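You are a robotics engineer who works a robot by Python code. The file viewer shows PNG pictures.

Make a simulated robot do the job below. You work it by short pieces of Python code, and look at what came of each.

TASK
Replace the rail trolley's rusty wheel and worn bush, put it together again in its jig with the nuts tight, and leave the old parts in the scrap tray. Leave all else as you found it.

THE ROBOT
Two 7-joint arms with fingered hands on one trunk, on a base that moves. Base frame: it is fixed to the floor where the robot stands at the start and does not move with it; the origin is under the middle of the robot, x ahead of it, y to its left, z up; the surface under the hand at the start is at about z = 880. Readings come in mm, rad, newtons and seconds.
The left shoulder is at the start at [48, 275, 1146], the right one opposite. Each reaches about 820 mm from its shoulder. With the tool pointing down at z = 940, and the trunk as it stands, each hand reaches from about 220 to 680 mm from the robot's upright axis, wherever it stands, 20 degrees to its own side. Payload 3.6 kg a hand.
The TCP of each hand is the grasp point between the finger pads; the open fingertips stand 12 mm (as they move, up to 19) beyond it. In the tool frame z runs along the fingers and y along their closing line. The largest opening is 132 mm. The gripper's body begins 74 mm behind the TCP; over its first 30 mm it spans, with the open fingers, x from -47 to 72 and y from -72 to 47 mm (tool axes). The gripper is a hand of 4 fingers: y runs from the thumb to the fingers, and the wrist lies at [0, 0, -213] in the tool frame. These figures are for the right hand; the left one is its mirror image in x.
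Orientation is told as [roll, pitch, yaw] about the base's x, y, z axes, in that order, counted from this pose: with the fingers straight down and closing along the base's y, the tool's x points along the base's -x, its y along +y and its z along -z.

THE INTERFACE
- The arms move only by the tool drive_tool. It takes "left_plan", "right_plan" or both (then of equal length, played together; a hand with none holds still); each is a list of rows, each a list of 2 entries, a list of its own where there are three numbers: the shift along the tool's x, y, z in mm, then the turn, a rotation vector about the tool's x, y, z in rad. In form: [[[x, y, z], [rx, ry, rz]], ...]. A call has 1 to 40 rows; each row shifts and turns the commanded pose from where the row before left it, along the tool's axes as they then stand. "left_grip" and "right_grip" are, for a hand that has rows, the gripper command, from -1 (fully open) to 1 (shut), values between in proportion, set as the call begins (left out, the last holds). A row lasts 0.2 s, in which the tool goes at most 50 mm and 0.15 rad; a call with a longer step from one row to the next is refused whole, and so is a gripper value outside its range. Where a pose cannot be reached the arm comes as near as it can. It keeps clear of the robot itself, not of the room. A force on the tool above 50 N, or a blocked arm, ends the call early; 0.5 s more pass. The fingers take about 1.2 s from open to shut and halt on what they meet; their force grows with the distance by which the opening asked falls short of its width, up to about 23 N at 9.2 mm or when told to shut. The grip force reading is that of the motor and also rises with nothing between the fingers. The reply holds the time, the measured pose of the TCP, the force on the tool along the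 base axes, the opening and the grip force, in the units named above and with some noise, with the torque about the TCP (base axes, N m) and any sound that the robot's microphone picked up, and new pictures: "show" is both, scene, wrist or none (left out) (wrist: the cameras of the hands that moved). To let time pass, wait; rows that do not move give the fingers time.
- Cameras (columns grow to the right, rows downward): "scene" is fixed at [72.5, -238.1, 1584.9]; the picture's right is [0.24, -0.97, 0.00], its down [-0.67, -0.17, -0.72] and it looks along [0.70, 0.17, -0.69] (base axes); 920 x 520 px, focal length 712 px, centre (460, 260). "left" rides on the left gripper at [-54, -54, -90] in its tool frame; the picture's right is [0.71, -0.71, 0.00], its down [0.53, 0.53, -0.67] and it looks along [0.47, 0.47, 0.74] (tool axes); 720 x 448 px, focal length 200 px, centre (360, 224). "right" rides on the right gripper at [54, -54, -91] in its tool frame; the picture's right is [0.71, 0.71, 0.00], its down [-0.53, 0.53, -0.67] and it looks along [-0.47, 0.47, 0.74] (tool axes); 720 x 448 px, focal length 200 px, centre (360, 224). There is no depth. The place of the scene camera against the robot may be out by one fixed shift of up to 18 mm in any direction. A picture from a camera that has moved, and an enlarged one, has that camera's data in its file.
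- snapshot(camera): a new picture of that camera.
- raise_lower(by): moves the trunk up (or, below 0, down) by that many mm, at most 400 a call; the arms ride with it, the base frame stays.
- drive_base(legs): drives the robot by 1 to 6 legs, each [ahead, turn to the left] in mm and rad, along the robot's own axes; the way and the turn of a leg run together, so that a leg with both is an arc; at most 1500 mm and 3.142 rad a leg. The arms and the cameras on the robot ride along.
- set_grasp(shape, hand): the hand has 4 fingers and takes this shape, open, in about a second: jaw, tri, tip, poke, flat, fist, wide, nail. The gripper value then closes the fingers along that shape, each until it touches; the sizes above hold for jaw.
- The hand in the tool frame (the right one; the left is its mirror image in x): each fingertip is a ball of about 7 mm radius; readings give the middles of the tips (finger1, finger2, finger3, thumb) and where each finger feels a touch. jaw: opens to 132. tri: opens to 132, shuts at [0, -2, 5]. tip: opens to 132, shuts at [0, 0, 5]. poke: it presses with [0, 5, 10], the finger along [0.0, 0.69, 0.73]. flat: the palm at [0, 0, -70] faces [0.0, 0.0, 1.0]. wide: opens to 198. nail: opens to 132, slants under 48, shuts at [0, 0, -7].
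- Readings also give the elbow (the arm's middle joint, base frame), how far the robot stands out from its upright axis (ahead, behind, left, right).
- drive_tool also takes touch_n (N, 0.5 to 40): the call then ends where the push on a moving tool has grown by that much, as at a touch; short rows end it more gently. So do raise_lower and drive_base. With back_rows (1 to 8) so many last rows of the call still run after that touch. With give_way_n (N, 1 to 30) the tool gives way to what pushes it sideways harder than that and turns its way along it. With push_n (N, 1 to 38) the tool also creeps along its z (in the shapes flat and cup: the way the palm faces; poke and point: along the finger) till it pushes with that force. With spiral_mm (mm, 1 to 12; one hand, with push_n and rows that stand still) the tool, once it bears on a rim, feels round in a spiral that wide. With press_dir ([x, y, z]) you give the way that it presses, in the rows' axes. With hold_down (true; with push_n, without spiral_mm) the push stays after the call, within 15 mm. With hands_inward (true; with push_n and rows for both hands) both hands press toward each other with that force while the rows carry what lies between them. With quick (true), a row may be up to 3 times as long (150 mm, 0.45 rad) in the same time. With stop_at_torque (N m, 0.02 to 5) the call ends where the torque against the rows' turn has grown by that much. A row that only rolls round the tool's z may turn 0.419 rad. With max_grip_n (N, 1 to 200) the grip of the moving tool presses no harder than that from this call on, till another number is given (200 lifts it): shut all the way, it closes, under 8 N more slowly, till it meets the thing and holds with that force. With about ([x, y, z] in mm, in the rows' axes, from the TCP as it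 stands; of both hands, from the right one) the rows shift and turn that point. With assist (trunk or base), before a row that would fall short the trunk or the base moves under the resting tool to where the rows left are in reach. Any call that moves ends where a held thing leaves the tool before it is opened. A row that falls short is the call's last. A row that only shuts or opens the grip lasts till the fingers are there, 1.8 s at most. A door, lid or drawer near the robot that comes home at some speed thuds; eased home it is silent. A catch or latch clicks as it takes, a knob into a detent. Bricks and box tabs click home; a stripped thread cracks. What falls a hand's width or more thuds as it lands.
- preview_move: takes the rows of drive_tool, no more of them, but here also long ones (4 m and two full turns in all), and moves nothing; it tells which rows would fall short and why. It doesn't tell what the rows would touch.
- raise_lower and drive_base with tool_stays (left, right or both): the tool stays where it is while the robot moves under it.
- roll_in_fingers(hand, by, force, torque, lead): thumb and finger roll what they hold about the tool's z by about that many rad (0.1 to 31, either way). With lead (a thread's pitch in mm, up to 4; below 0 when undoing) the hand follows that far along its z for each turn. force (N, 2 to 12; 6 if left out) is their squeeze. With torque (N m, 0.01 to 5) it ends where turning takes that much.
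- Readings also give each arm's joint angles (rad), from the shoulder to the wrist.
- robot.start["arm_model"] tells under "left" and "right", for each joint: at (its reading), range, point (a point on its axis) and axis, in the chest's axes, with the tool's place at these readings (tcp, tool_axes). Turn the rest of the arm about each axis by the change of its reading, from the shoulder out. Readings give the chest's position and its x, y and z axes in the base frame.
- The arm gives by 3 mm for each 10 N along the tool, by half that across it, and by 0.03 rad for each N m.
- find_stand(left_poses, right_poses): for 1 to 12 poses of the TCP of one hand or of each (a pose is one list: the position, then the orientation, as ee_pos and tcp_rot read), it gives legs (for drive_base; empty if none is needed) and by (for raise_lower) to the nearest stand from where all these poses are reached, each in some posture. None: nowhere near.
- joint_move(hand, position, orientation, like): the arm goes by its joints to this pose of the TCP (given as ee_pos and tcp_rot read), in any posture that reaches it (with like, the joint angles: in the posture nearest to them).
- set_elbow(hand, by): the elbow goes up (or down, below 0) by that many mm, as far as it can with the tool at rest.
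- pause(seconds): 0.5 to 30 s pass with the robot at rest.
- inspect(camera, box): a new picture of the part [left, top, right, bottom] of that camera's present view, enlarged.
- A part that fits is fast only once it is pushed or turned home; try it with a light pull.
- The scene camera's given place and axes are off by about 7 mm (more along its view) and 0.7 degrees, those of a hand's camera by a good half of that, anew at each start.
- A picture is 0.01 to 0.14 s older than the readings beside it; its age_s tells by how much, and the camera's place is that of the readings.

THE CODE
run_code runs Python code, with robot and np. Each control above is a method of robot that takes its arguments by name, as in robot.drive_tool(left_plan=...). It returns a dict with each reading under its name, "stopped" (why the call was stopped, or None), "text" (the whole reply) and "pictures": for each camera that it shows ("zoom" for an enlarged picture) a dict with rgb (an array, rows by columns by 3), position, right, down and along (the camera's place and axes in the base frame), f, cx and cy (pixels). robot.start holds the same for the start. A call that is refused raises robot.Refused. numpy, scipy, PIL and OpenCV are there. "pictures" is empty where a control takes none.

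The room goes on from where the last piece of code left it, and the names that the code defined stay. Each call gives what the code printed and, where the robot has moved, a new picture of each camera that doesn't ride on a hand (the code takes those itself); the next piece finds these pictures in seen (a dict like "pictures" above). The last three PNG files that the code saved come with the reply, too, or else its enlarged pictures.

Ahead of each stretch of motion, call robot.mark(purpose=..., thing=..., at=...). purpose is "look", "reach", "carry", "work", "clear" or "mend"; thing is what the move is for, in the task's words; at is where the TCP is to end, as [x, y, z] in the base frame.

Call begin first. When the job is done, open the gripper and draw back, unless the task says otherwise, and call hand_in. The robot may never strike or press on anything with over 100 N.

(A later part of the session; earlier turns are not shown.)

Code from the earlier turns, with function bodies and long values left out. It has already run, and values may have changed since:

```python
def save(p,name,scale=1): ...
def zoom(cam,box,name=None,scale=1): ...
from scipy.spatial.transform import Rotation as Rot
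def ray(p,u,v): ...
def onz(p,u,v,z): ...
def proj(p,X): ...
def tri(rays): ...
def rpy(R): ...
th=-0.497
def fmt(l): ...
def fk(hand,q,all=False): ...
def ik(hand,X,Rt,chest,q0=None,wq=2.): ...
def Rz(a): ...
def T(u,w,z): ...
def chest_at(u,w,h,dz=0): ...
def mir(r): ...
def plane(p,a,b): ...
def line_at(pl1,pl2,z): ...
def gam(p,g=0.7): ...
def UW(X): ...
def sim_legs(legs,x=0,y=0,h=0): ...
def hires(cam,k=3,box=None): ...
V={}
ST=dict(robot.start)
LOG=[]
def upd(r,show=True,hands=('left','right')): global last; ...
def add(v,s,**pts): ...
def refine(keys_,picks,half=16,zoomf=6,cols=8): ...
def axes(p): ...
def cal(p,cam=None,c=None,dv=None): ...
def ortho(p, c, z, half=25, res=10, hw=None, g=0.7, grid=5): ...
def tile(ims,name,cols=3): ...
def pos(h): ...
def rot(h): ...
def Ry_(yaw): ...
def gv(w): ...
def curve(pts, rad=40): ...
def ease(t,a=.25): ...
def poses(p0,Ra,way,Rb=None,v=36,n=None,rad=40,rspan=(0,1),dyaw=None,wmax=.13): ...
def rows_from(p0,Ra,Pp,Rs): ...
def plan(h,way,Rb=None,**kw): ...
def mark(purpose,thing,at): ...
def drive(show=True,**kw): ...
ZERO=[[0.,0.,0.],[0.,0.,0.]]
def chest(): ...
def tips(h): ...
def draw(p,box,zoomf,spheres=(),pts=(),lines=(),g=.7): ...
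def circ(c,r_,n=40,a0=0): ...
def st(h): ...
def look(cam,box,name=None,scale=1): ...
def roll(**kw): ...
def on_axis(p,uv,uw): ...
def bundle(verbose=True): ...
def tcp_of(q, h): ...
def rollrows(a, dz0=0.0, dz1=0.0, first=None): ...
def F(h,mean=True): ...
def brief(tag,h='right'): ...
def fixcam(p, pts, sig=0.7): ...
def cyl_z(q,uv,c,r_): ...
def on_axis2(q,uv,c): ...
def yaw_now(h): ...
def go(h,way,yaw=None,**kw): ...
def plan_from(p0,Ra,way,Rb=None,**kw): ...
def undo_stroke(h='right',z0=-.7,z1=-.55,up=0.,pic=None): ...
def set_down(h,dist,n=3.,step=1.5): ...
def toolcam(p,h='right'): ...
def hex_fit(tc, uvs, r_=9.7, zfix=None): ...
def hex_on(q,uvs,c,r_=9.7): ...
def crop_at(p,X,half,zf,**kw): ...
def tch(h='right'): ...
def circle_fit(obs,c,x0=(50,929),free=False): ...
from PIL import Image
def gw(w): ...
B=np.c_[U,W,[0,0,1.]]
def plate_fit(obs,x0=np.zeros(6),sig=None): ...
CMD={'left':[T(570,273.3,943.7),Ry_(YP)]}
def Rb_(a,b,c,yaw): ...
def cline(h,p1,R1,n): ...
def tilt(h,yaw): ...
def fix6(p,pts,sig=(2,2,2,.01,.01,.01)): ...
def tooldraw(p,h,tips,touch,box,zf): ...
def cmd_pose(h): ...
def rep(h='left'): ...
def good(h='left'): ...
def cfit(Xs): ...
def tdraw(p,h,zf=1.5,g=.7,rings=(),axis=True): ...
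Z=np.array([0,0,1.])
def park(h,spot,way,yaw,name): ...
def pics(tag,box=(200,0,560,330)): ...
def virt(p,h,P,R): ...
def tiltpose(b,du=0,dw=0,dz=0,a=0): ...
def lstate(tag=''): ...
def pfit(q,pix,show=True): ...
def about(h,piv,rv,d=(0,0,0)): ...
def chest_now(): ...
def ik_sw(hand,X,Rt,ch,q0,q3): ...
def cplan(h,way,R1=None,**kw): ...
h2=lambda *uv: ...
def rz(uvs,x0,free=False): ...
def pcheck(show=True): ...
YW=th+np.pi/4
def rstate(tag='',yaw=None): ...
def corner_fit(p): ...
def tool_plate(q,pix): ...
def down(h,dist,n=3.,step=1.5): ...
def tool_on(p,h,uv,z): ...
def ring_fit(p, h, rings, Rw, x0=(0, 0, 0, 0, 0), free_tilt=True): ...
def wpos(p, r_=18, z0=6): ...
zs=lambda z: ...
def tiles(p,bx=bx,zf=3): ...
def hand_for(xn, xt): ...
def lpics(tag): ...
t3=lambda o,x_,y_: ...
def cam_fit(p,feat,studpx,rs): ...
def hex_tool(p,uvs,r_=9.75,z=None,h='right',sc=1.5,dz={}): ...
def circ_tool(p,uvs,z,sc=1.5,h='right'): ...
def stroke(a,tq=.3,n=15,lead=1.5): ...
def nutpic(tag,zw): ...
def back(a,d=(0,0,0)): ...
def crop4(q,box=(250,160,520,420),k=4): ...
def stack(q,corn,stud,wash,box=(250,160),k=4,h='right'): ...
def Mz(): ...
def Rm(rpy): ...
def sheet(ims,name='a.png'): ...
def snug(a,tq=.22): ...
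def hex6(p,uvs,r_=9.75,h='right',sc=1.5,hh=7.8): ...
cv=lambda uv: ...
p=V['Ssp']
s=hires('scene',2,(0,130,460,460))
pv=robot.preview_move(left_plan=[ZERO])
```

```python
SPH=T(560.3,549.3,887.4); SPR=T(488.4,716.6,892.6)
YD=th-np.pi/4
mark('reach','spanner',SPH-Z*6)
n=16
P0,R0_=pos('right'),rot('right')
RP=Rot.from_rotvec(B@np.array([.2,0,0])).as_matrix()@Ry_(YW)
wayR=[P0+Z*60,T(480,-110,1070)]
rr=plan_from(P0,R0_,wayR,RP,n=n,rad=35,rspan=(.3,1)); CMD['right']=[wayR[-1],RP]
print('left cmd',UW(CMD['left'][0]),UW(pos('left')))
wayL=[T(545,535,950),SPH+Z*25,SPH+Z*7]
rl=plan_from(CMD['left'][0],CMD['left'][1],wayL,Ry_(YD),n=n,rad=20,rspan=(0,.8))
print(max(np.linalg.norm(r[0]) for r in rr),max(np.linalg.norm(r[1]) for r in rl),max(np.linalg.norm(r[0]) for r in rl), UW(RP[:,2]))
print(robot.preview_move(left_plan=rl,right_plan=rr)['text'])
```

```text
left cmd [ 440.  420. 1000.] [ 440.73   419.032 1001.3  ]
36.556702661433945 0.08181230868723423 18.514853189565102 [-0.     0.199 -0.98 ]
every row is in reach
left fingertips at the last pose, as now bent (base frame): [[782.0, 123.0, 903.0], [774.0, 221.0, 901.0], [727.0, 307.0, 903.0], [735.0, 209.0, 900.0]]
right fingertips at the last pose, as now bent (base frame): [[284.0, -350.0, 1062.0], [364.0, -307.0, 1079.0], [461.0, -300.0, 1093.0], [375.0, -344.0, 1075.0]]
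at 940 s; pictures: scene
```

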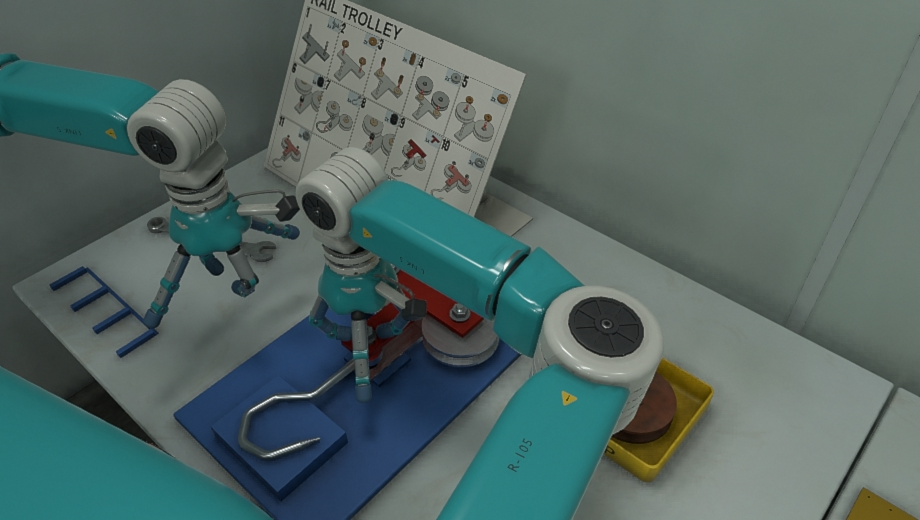

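```python
drive(False,left_plan=rl+[ZERO],right_plan=rr+[ZERO],left_grip=gv(47),right_grip=gv(45))
CMD['left']=[wayL[-1],Ry_(YD)]
def ls(tag=''):
    hh='left'; Rr_=rot(hh); yw=np.arctan2(-Rr_[1,0],-Rr_[0,0])
    print(tag,'t',ST['time_s'],'uwz',np.round(UW(pos(hh)),1),'cmd',np.round(UW(CMD[hh][0]),1),'beta %.1f'%np.degrees(yw-th),'tilt',np.round(tilt(hh,yw),3),'F',np.round(F(hh),1),'M',np.round(B.T@np.array(ST[hh+'_moment']),2),'w',ST[hh+'_grip_width'],'gf',ST[hh+'_finger_force'],'j7',ST[hh+'_joint angles'][6],'elbow',np.round(UW(np.array(ST['left_elbow']))),last['stopped'] or '')
    print('    ',ST[hh+'_fingertips'],last.get(hh+'_touch'))
ls('over head'); print(UW(pos('right')))
q=look('left',[260,160,440,272]); V['l_sp1']=q
tdraw(q,'left',1.5,rings=[(7,19.3)]).save('a.png')
p=hires('left',2); V['l_sp2']=p; Image.fromarray((255*(p['rgb']/255.)**.7).astype(np.uint8)).save('b.png')
```

```text
over head t 944.0 uwz [560.3 549.7 894.5] cmd [560.3 549.3 894.4] beta -44.9 tilt [-0.     0.004  0.   ] F [-0.9  0.4 -0.2] M [-0.02  0.04  0.01] w 48.0 gf 0.1 j7 -1.803 elbow [ 299.  675. 1141.] 
     [[-95.4, 0.1, -9.0], [-0.8, 30.2, -6.9], [95.3, 0.1, -8.7], [-0.1, -30.1, -7.0]] None
[ 480.867 -107.993 1070.1  ]
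at 944 s; pictures: scene, a.png, b.png
```

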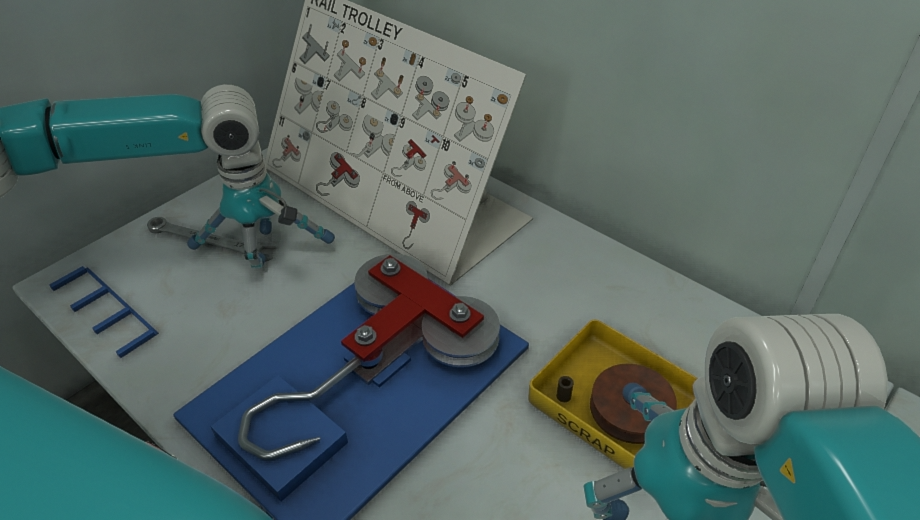

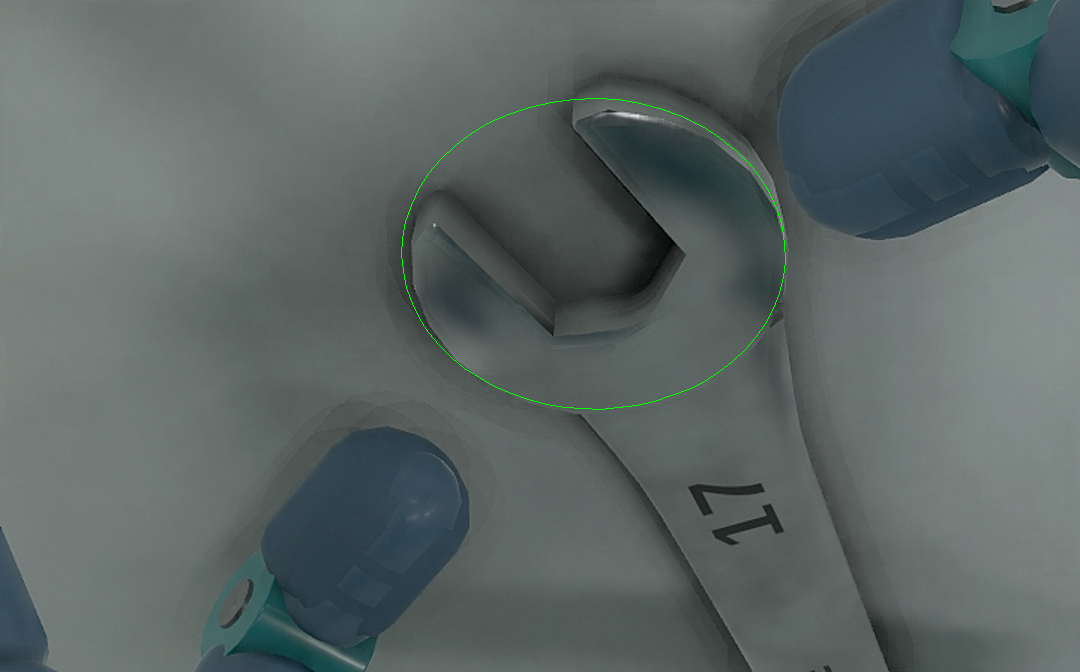

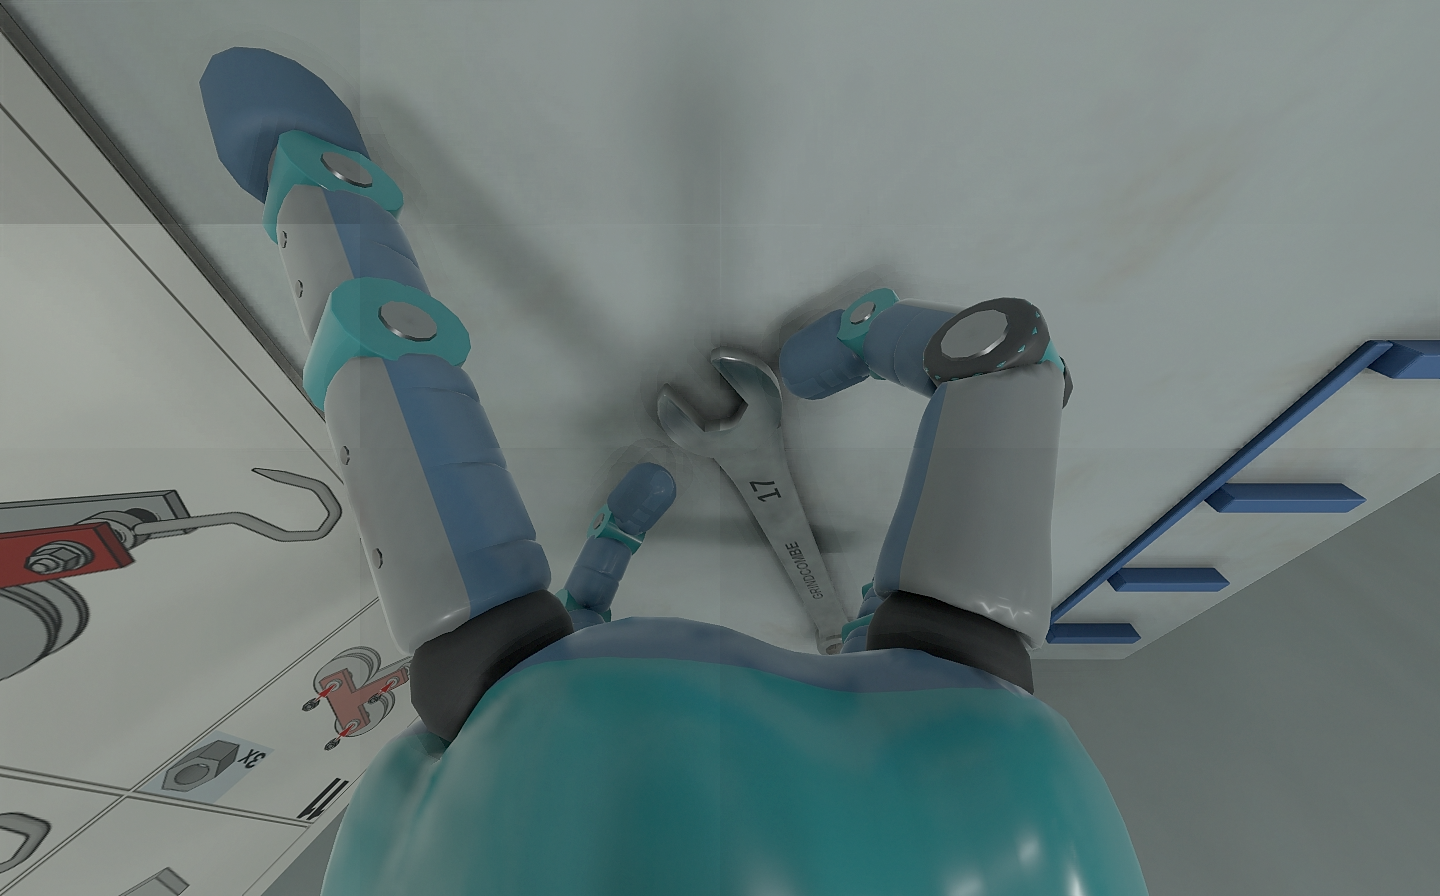

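```python
h='left'
rows=cline(h,CMD[h][0]-Z*9,Ry_(YD),2)+cline(h,CMD[h][0]-Z*6.5,Ry_(YD),4)
drive(False,left_plan=rows,touch_n=2.5); ls('down')
if last['stopped']: CMD[h][0][2]=(cmd_pose(h)[0][2]+pos(h)[2])/2
q=look('left',[260,160,440,272]); V['l_sp3']=q
tdraw(q,'left',1.5,rings=[(-6.5,19.3)]).save('a.png')
```

```text
down t 945.6 uwz [559.5 548.9 879.6] cmd [560.3 549.3 878.9] beta -44.9 tilt [0.001 0.003 0.   ] F [ 0.2 -0.7  1.3] M [ 0.05 -0.04  0.03] w 48.3 gf 0.0 j7 -1.803 elbow [ 302.  673. 1130.] 
     [[-95.4, 0.1, -9.0], [-0.8, 30.2, -6.9], [95.3, 0.1, -8.7], [-0.1, -30.1, -7.0]] [None, [-1.4, 26.3, -0.5], None, None]
at 946 s; pictures: scene, a.png
```

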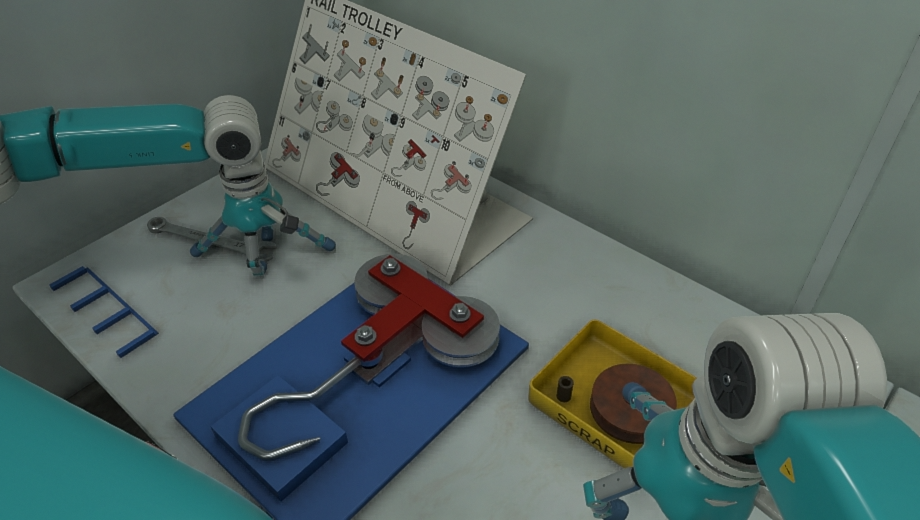

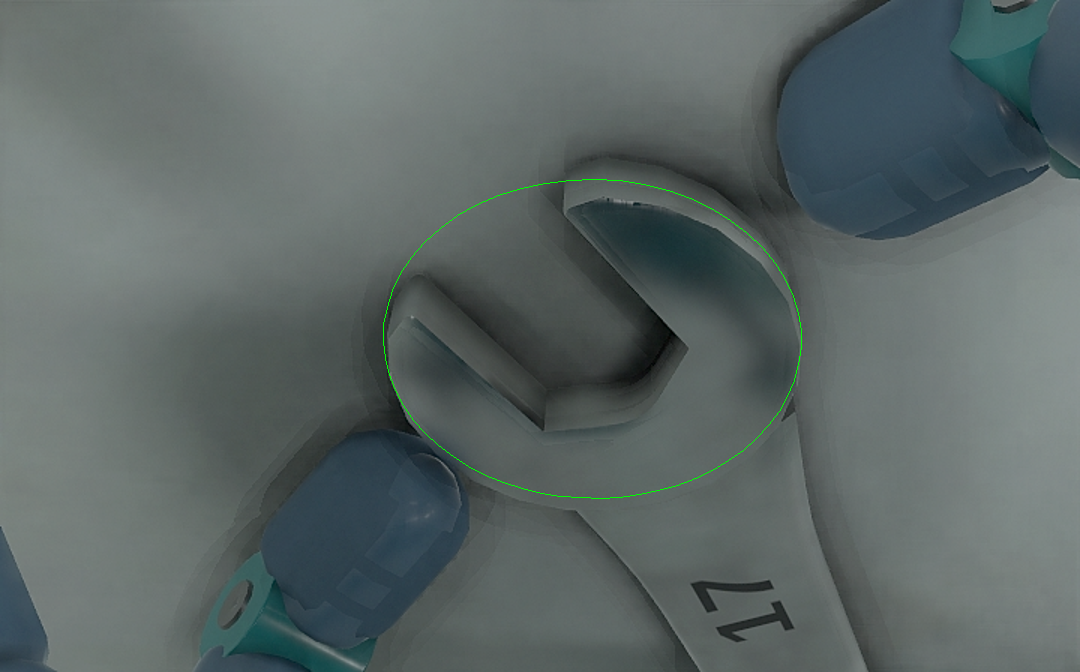

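```python
mark('carry','spanner',T(478,386,896))
AX=np.array([-.918,-.396,0])
def Rp(deg): return Rot.from_rotvec(B@AX*np.radians(deg)).as_matrix()@Ry_(YD)
P0=CMD[h][0].copy(); Zc=P0[2]+.7
up=cline(h,P0+Z*6,Rp(1.5),1)+cline(h,P0+T(-.2,.4,15),Rp(4.3),1)+cline(h,P0+T(-.6,1.3,25),Rp(7.3),1)
drive(False,left_plan=[ZERO]+up,left_grip=1,max_grip_n=10); ls('raised')
q=look('left',[260,160,440,272]); V['l_sp4']=q
tdraw(q,'left',1.5,rings=[(-7.5,19.3)]).save('a.png')
s=look('scene',[130,180,350,304]); Image.fromarray((255*(np.asarray(s['rgb'])/255.)**.7).astype(np.uint8)).save('b.png')
```

```text
raised t 947.7 uwz [559.  551.1 903. ] cmd [559.7 550.6 903.9] beta -44.9 tilt [-0.115 -0.049 -0.003] F [ 0.5 -0.2  0.1] M [ 0.01 -0.02 -0.01] w 3.9 gf 0.2 j7 -1.85 elbow [ 288.  691. 1134.] 
     [[-95.5, -0.2, -10.7], [0.0, 8.4, -5.6], [95.6, -0.6, -9.8], [0.3, -10.1, -7.5]] None
at 948 s; pictures: scene, a.png, b.png
```

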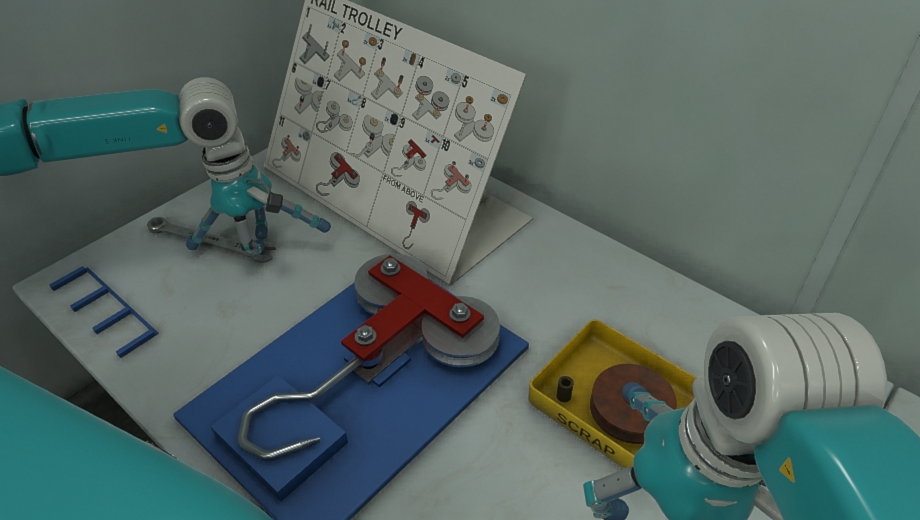

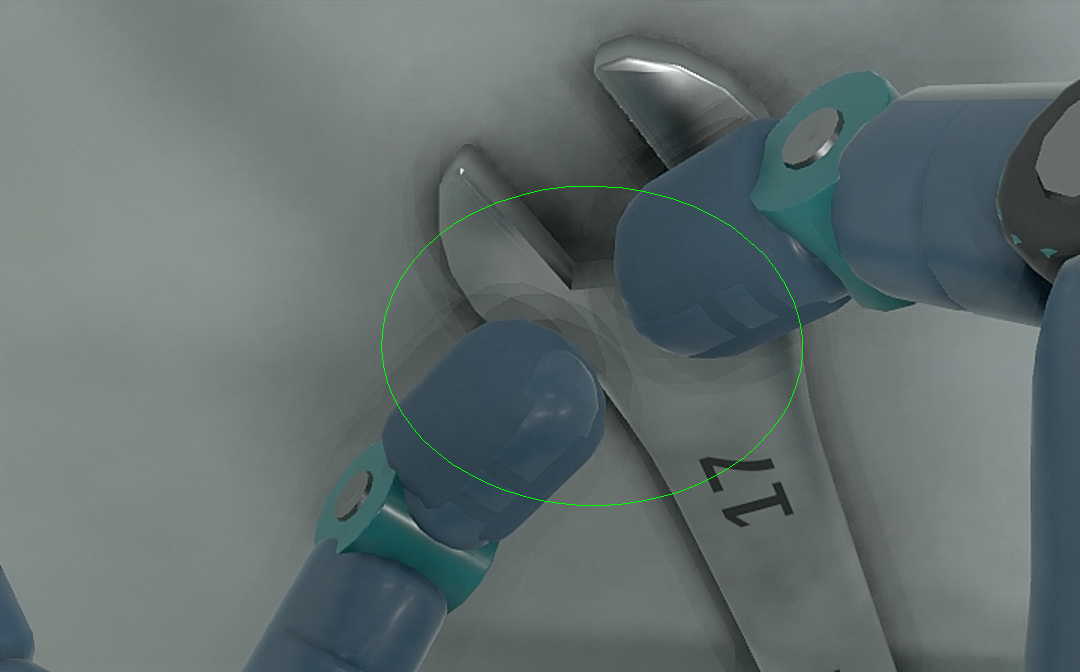

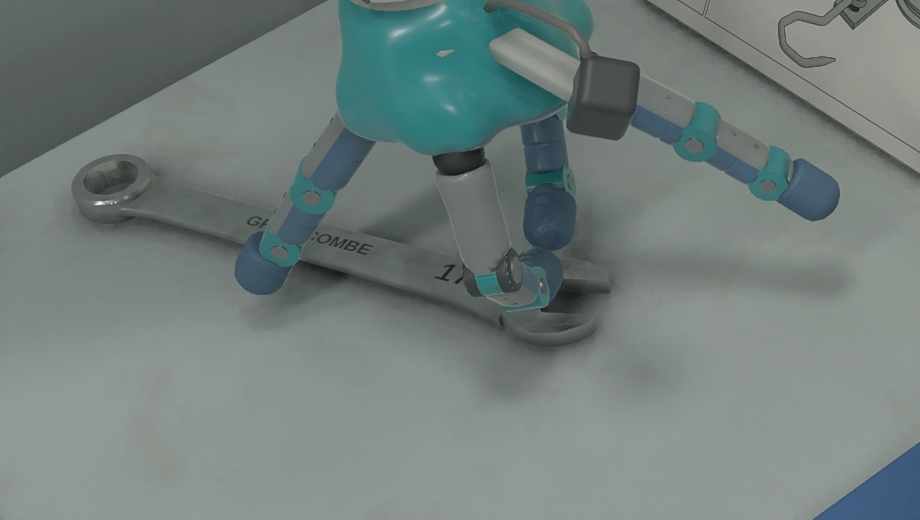

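```python
mark('mend','spanner',P0)
rows=[ZERO]+cline(h,P0+T(.2,-.2,10),Ry_(YD),2)+cline(h,P0+T(.2,-.2,2.5),Ry_(YD),2)+cline(h,P0+T(.2,-.2,.3),Ry_(YD),2)
drive(False,left_plan=rows,left_grip=gv(46)); ls('down')
drive(False,left_plan=[ZERO]*4,left_grip=1,max_grip_n=10,push_n=3); ls('shut')
q=look('left',[260,160,440,272]); V['l_sp5']=q
tdraw(q,'left',1.5,rings=[(-7.5,19.3)]).save('a.png')
```

```text
down t 950.0 uwz [561.4 547.6 879.3] cmd [560.5 549.1 879.2] beta -45.2 tilt [ 0.001  0.001 -0.   ] F [-0.6  0.7  3.6] M [-0.05  0.03  0.01] w 47.8 gf 5.3 j7 -1.808 elbow [ 302.  673. 1128.] 
     [[-95.5, -0.2, -10.7], [-0.5, 28.3, -6.3], [95.6, -0.6, -9.8], [-0.5, -29.8, -7.0]] [None, [-1.8, 26.1, 0.7], None, [0.8, -26.6, 0.2]]
shut t 950.8 uwz [561.6 547.6 879.4] cmd [560.5 549.1 879.2] beta -45.2 tilt [0.    0.003 0.   ] F [-0.9  0.3  4.5] M [0.01 0.03 0.02] w 35.8 gf 10.2 j7 -1.81 elbow [ 302.  673. 1128.] stopped in row 1 (left hand): the held thing left the tool; the commanded pose is now the measured one
     [[-91.8, 0.0, -5.4], [0.0, 22.7, -8.3], [91.4, 0.2, -4.7], [0.2, -24.0, -6.5]] [[-92.8, 0.3, -0.2], [2.0, 17.7, -6.3], [92.0, 0.0, -0.7], [2.0, -19.3, -4.3]]
at 951 s; pictures: scene, a.png
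```

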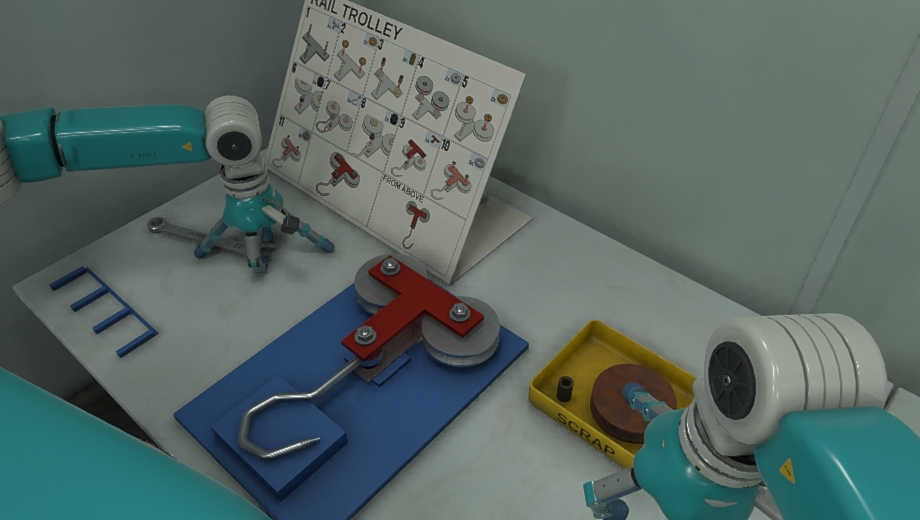

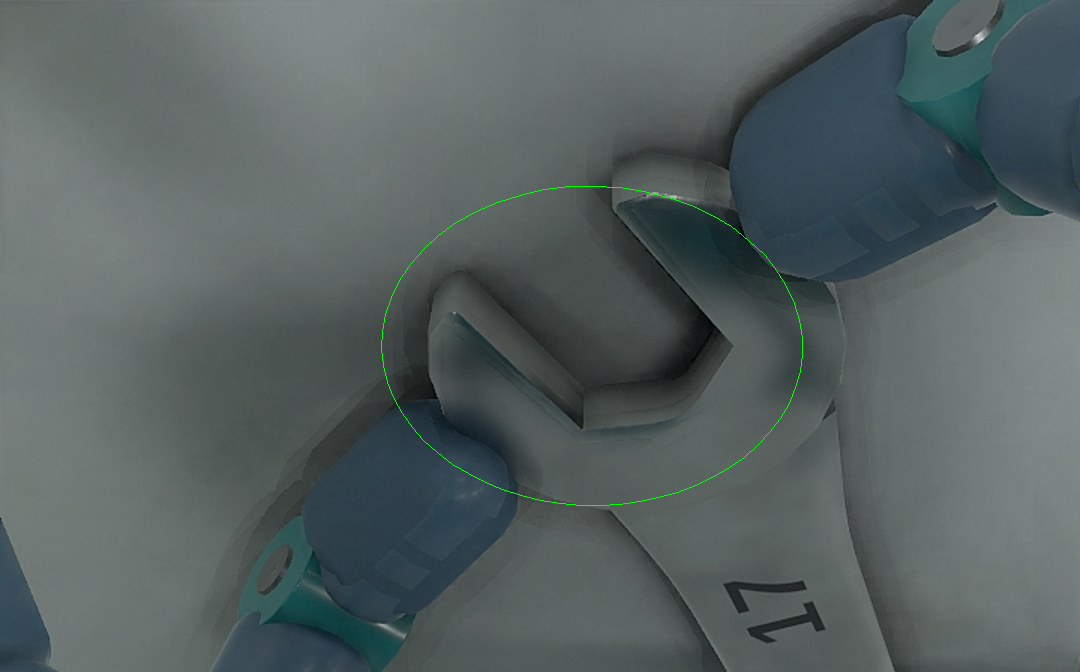

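```python
mark('carry','spanner',T(478,386,896))
CMD[h]=[pos(h),Ry_(YD)]; P0=CMD[h][0].copy()
up=cline(h,P0+Z*5,Rp(.8),1)+cline(h,P0+T(-.2,.4,13),Rp(2),1)+cline(h,P0+T(-.4,.9,20),Rp(3.3),1)+cline(h,P0+T(-.6,1.3,24),Rp(4),1)
drive(False,left_plan=up); ls('raised')
q=look('left',[260,160,440,272]); V['l_sp6']=q
tdraw(q,'left',1.5,rings=[(-7.5,19.3)]).save('a.png')
s=look('scene',[130,180,350,304]); Image.fromarray((255*(np.asarray(s['rgb'])/255.)**.7).astype(np.uint8)).save('b.png')
```

```text
raised t 951.9 uwz [560.7 550.3 902. ] cmd [561.  548.9 903.4] beta -45.0 tilt [-0.061 -0.029 -0.001] F [-0.8  0.  -0.2] M [-0.03  0.02  0.01] w 34.2 gf 10.1 j7 -1.831 elbow [ 292.  684. 1136.] 
     [[-82.9, -0.7, 0.8], [0.3, 21.2, -8.6], [84.4, 0.0, -0.5], [0.2, -24.0, -6.5]] [None, [0.4, 18.3, -5.9], None, [1.7, -19.5, -4.3]]
at 952 s; pictures: scene, a.png, b.png
```

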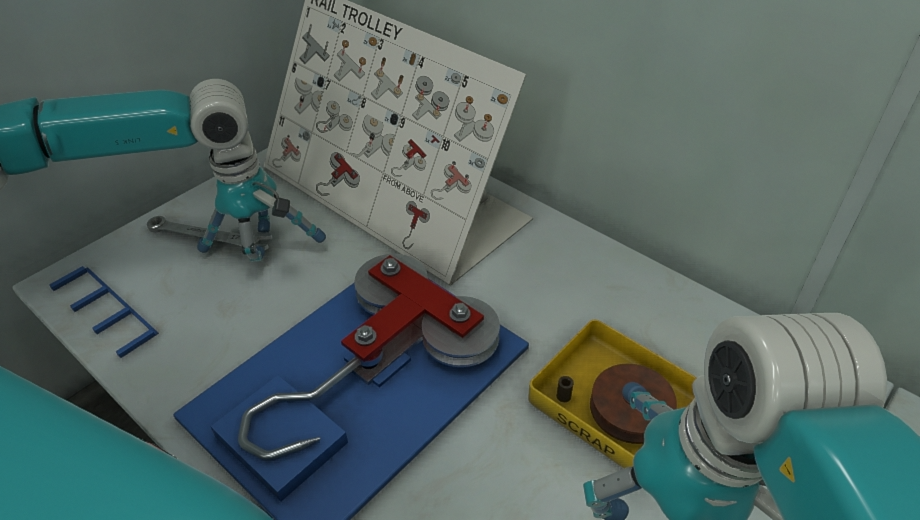

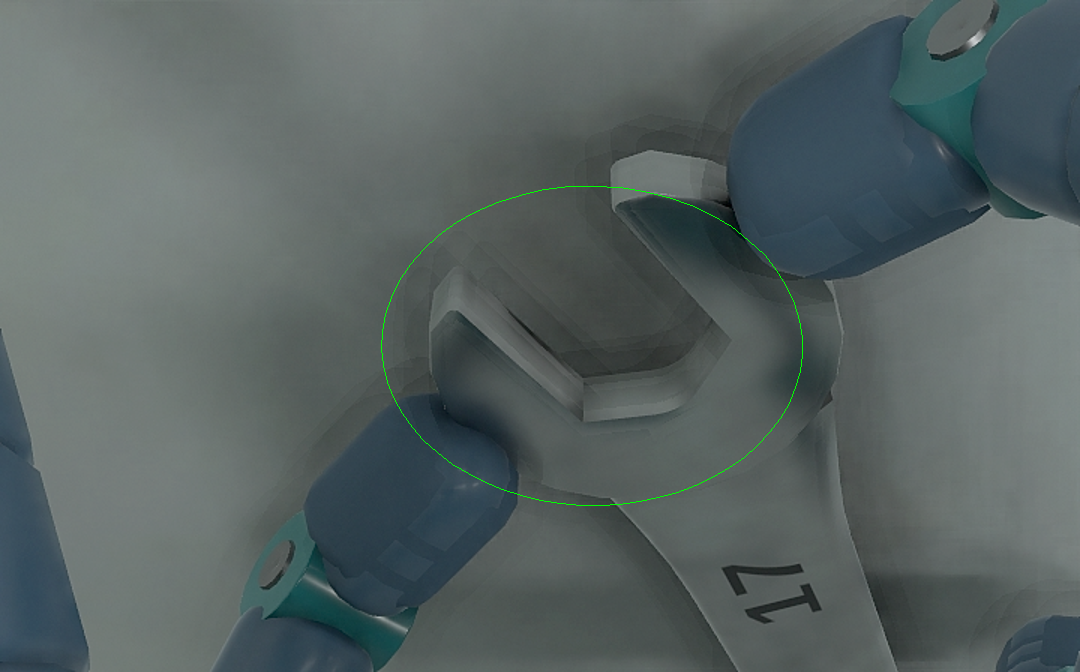

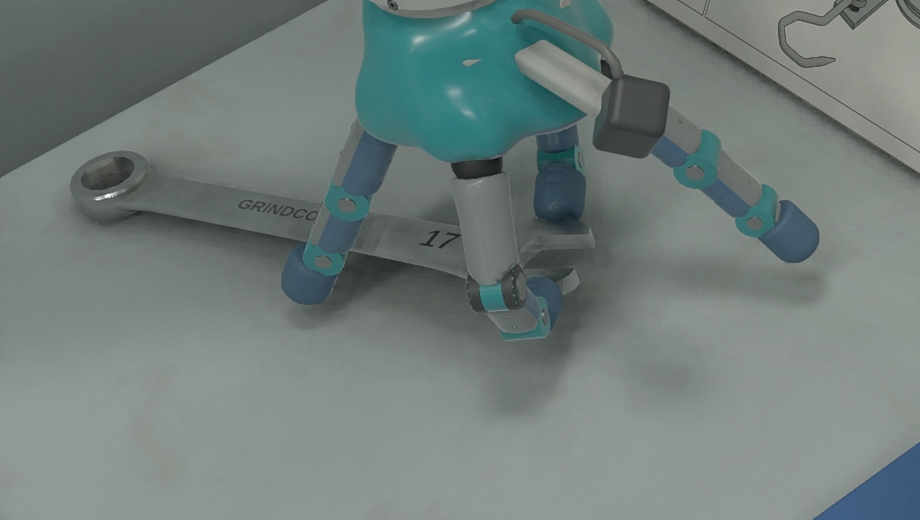

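```python
rows=cplan(h,[T(477,387,904),T(477,387,896.5)],Rp(4),n=12,rad=8)
drive(False,left_plan=rows); ls('on jig')
s=look('scene',[130,240,380,381]); Image.fromarray((255*(np.asarray(s['rgb'])/255.)**.7).astype(np.uint8)).save('b.png')
p=hires('left',2); V['l_sp7']=p; Image.fromarray((255*(p['rgb']/255.)**.7).astype(np.uint8)).save('a.png')
```

```text
on jig t 955.0 uwz [475.7 387.6 894.6] cmd [477.  387.  896.5] beta -45.2 tilt [-0.071 -0.022 -0.001] F [-0.2 -0.1 -0.6] M [-0.   -0.01 -0.01] w 34.2 gf 9.6 j7 -1.232 elbow [ 324.  650. 1133.] 
     [[-82.9, -0.7, 0.8], [0.3, 21.2, -8.6], [80.9, 0.4, 1.9], [0.2, -24.0, -6.5]] [None, [1.8, 17.6, -4.2], None, [1.8, -20.4, -3.9]]
at 955 s; pictures: scene, b.png, a.png
```

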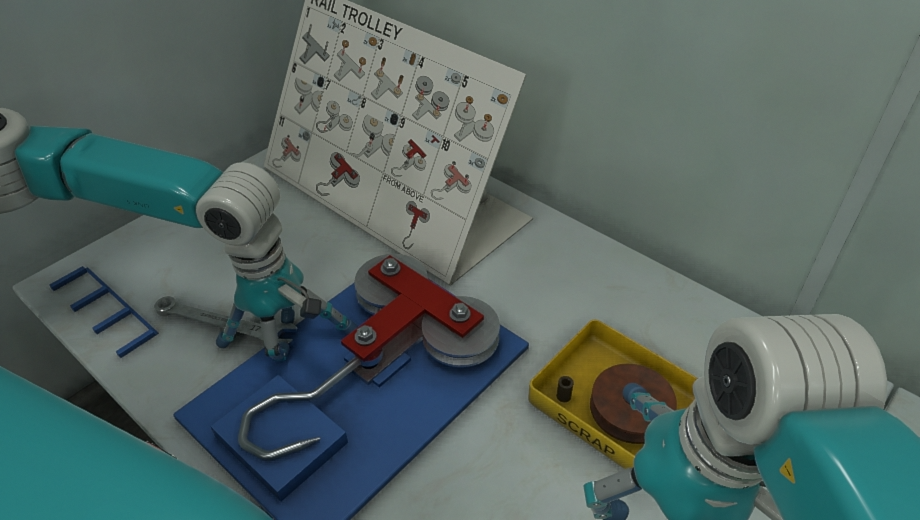

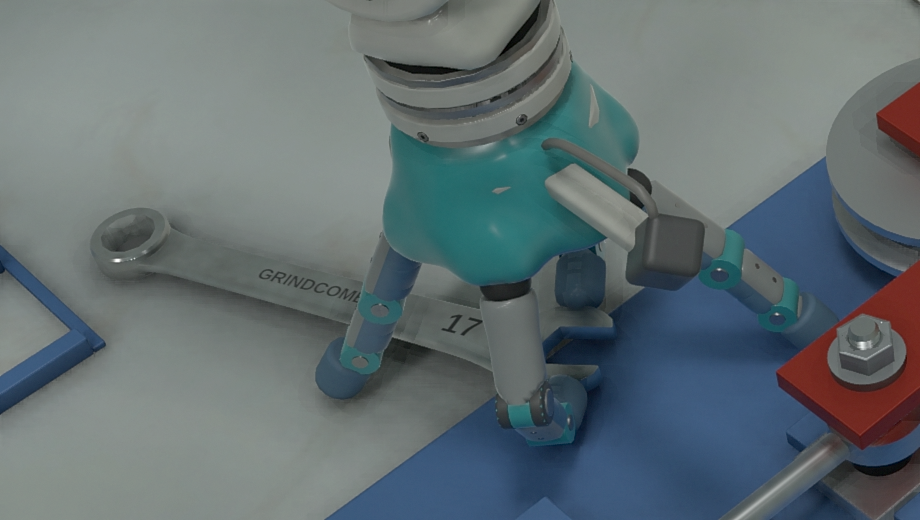

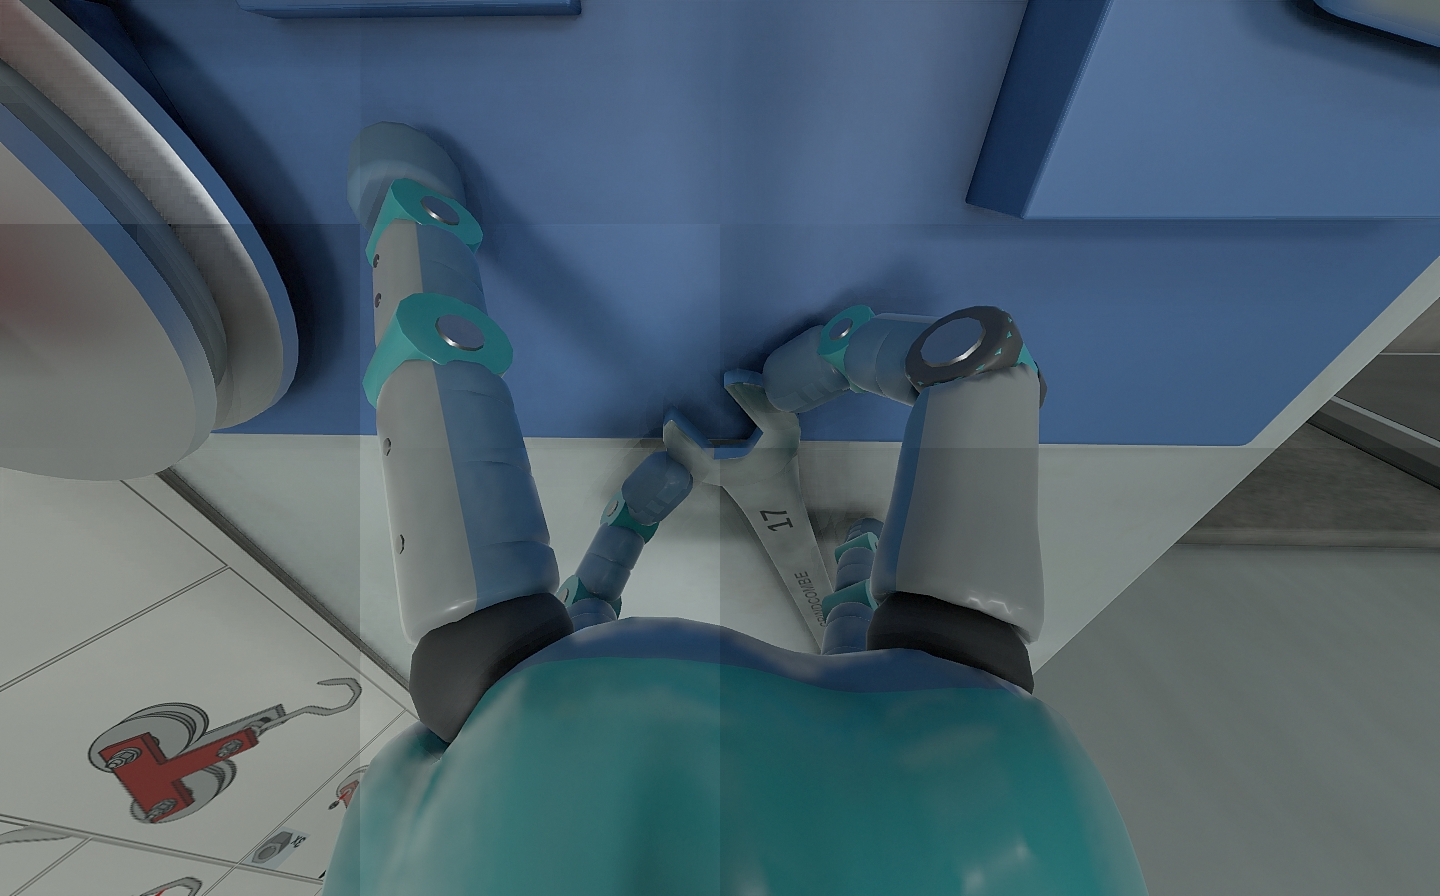

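```python
mark('reach','spanner',T(427,497,894))
drive(False,left_plan=[ZERO,ZERO],left_grip=gv(46)); ls('released')
YS=th+np.radians(-111.7)
rows=cplan(h,[T(475,390,915),T(427,497,928)],Ry_(YS),n=13,rad=18,rspan=(.12,1)); print(max(np.linalg.norm(r[1]) for r in rows))
drive(False,left_plan=rows)
upd(robot.set_grasp(shape='jaw',hand='left'),False); ls('jaw')
p=hires('left',2); V['l_sp8']=p; Image.fromarray((255*(p['rgb']/255.)**.7).astype(np.uint8)).save('a.png')
s=look('scene',[130,260,330,373]); V['s_sp8']=s; Image.fromarray((255*(np.asarray(s['rgb'])/255.)**.7).astype(np.uint8)).save('b.png')
```

```text
released t 956.5 uwz [475.7 387.7 894.9] cmd [477.  387.  896.5] beta -45.2 tilt [-0.071 -0.022 -0.001] F [-0.   0.1 -0.2] M [ 0.04 -0.   -0.02] w 47.1 gf 0.0 j7 -1.234 elbow [ 322.  649. 1134.] 
     [[-95.8, 0.9, -8.0], [0.1, 28.9, -7.5], [95.0, 0.3, -7.7], [0.0, -30.2, -6.7]] None
0.13589553530883558
jaw t 960.4 uwz [426.3 498.5 927.5] cmd [427. 497. 928.] beta -111.8 tilt [-0.004  0.001  0.   ] F [-0.8 -0.3  0. ] M [ 0.05  0.01 -0.02] w 126.6 gf 0.1 j7 -2.534 elbow [ 244.  721. 1163.] 
     [[-70.0, 0.2, 8.0], [0.6, 70.8, 6.4], [73.5, -0.3, 5.6], [0.1, -70.0, 5.9]] None
at 960 s; pictures: scene, a.png, b.png
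```

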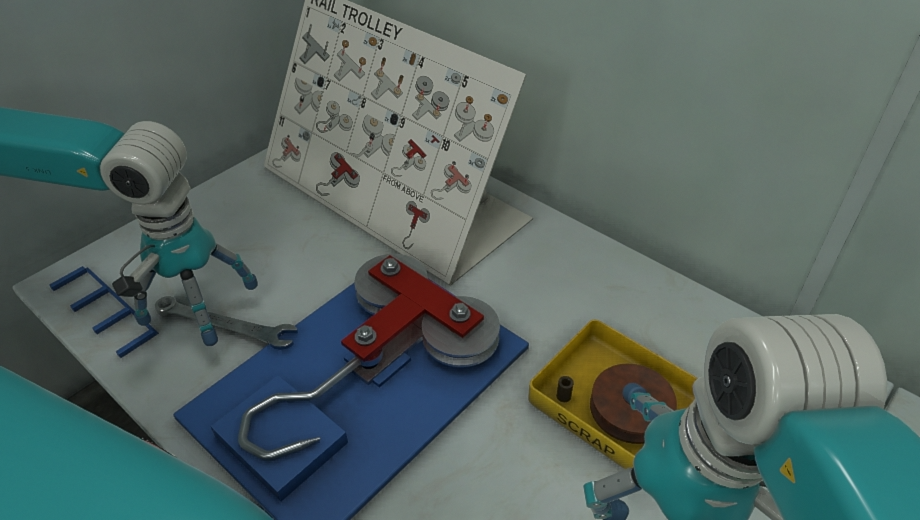

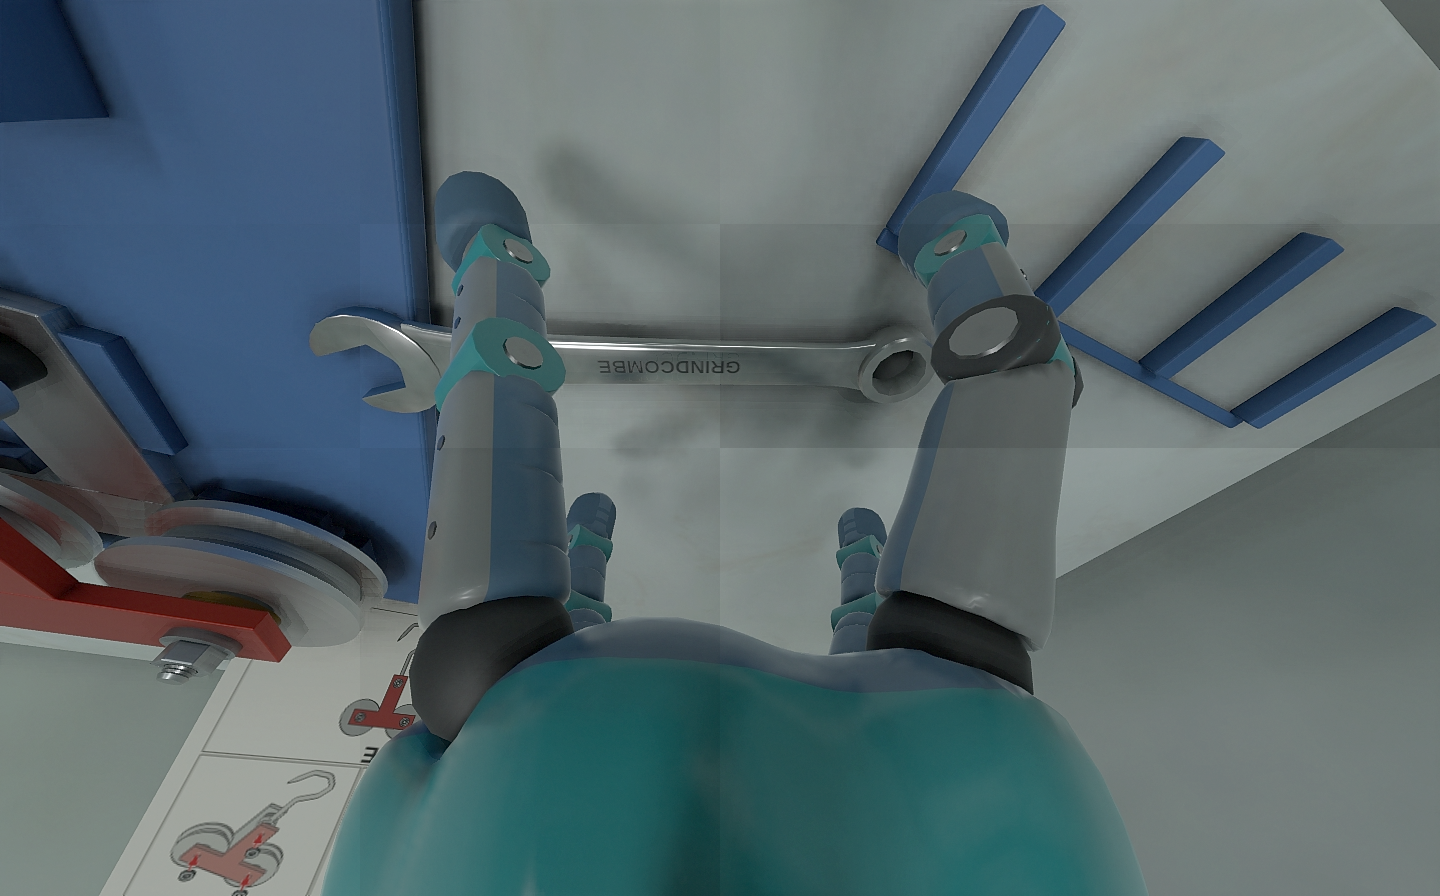

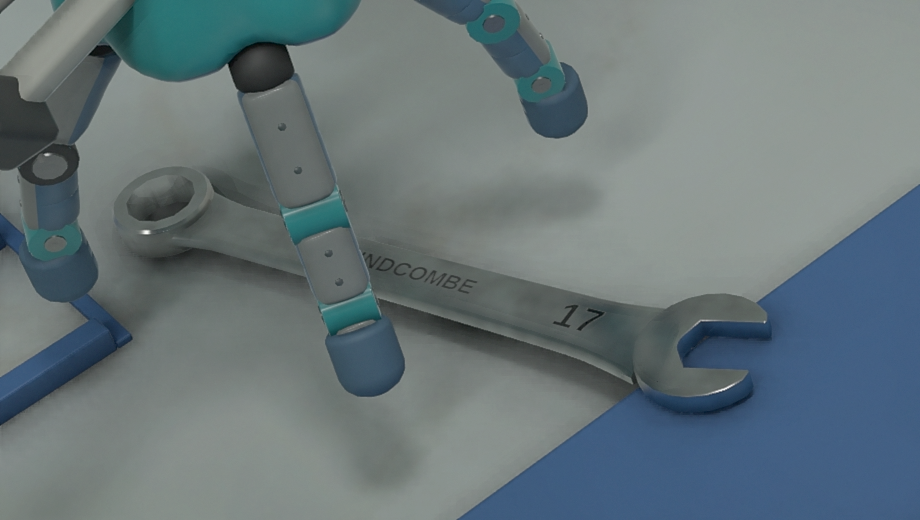

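```python
p=V['l_sp8']; s=V['s_sp8']
a=ortho(p,(435,475),895,60,5.5,hw=110,grid=10); b=ortho(s,(435,475),895,60,5.5,hw=110,grid=10)
out=Image.new('RGB',(1210,1320)); out.paste(a,(0,0)); out.paste(b,(0,660)); out.save('a.png')
pl=cal(p); sc=cal(s)
print('ring',UW(onz(pl,898,370,892.6)),UW(onz(sc,162,199,892.6)))
print('throat far',UW(onz(pl,405,387,898)),UW(onz(sc,700,321,898)))
print('throat near',UW(onz(pl,364,344,898)),UW(onz(sc,683,368,898)))
print('tip far',UW(onz(pl,362,399,898)),UW(onz(sc,770,321,898)))
print('tip near',UW(onz(pl,317,356,898)),UW(onz(sc,749,371,898)))
```

```text
ring [404.959 557.582 892.6  ] [405.853 557.82  892.6  ]
throat far [478.51  397.238 898.   ] [478.058 397.292 898.   ]
throat near [464.975 386.292 898.   ] [464.345 387.205 898.   ]
tip far [490.695 382.232 898.   ] [490.94  382.578 898.   ]
tip near [476.412 370.986 898.   ] [475.656 372.673 898.   ]
at 960 s; pictures: a.png
```

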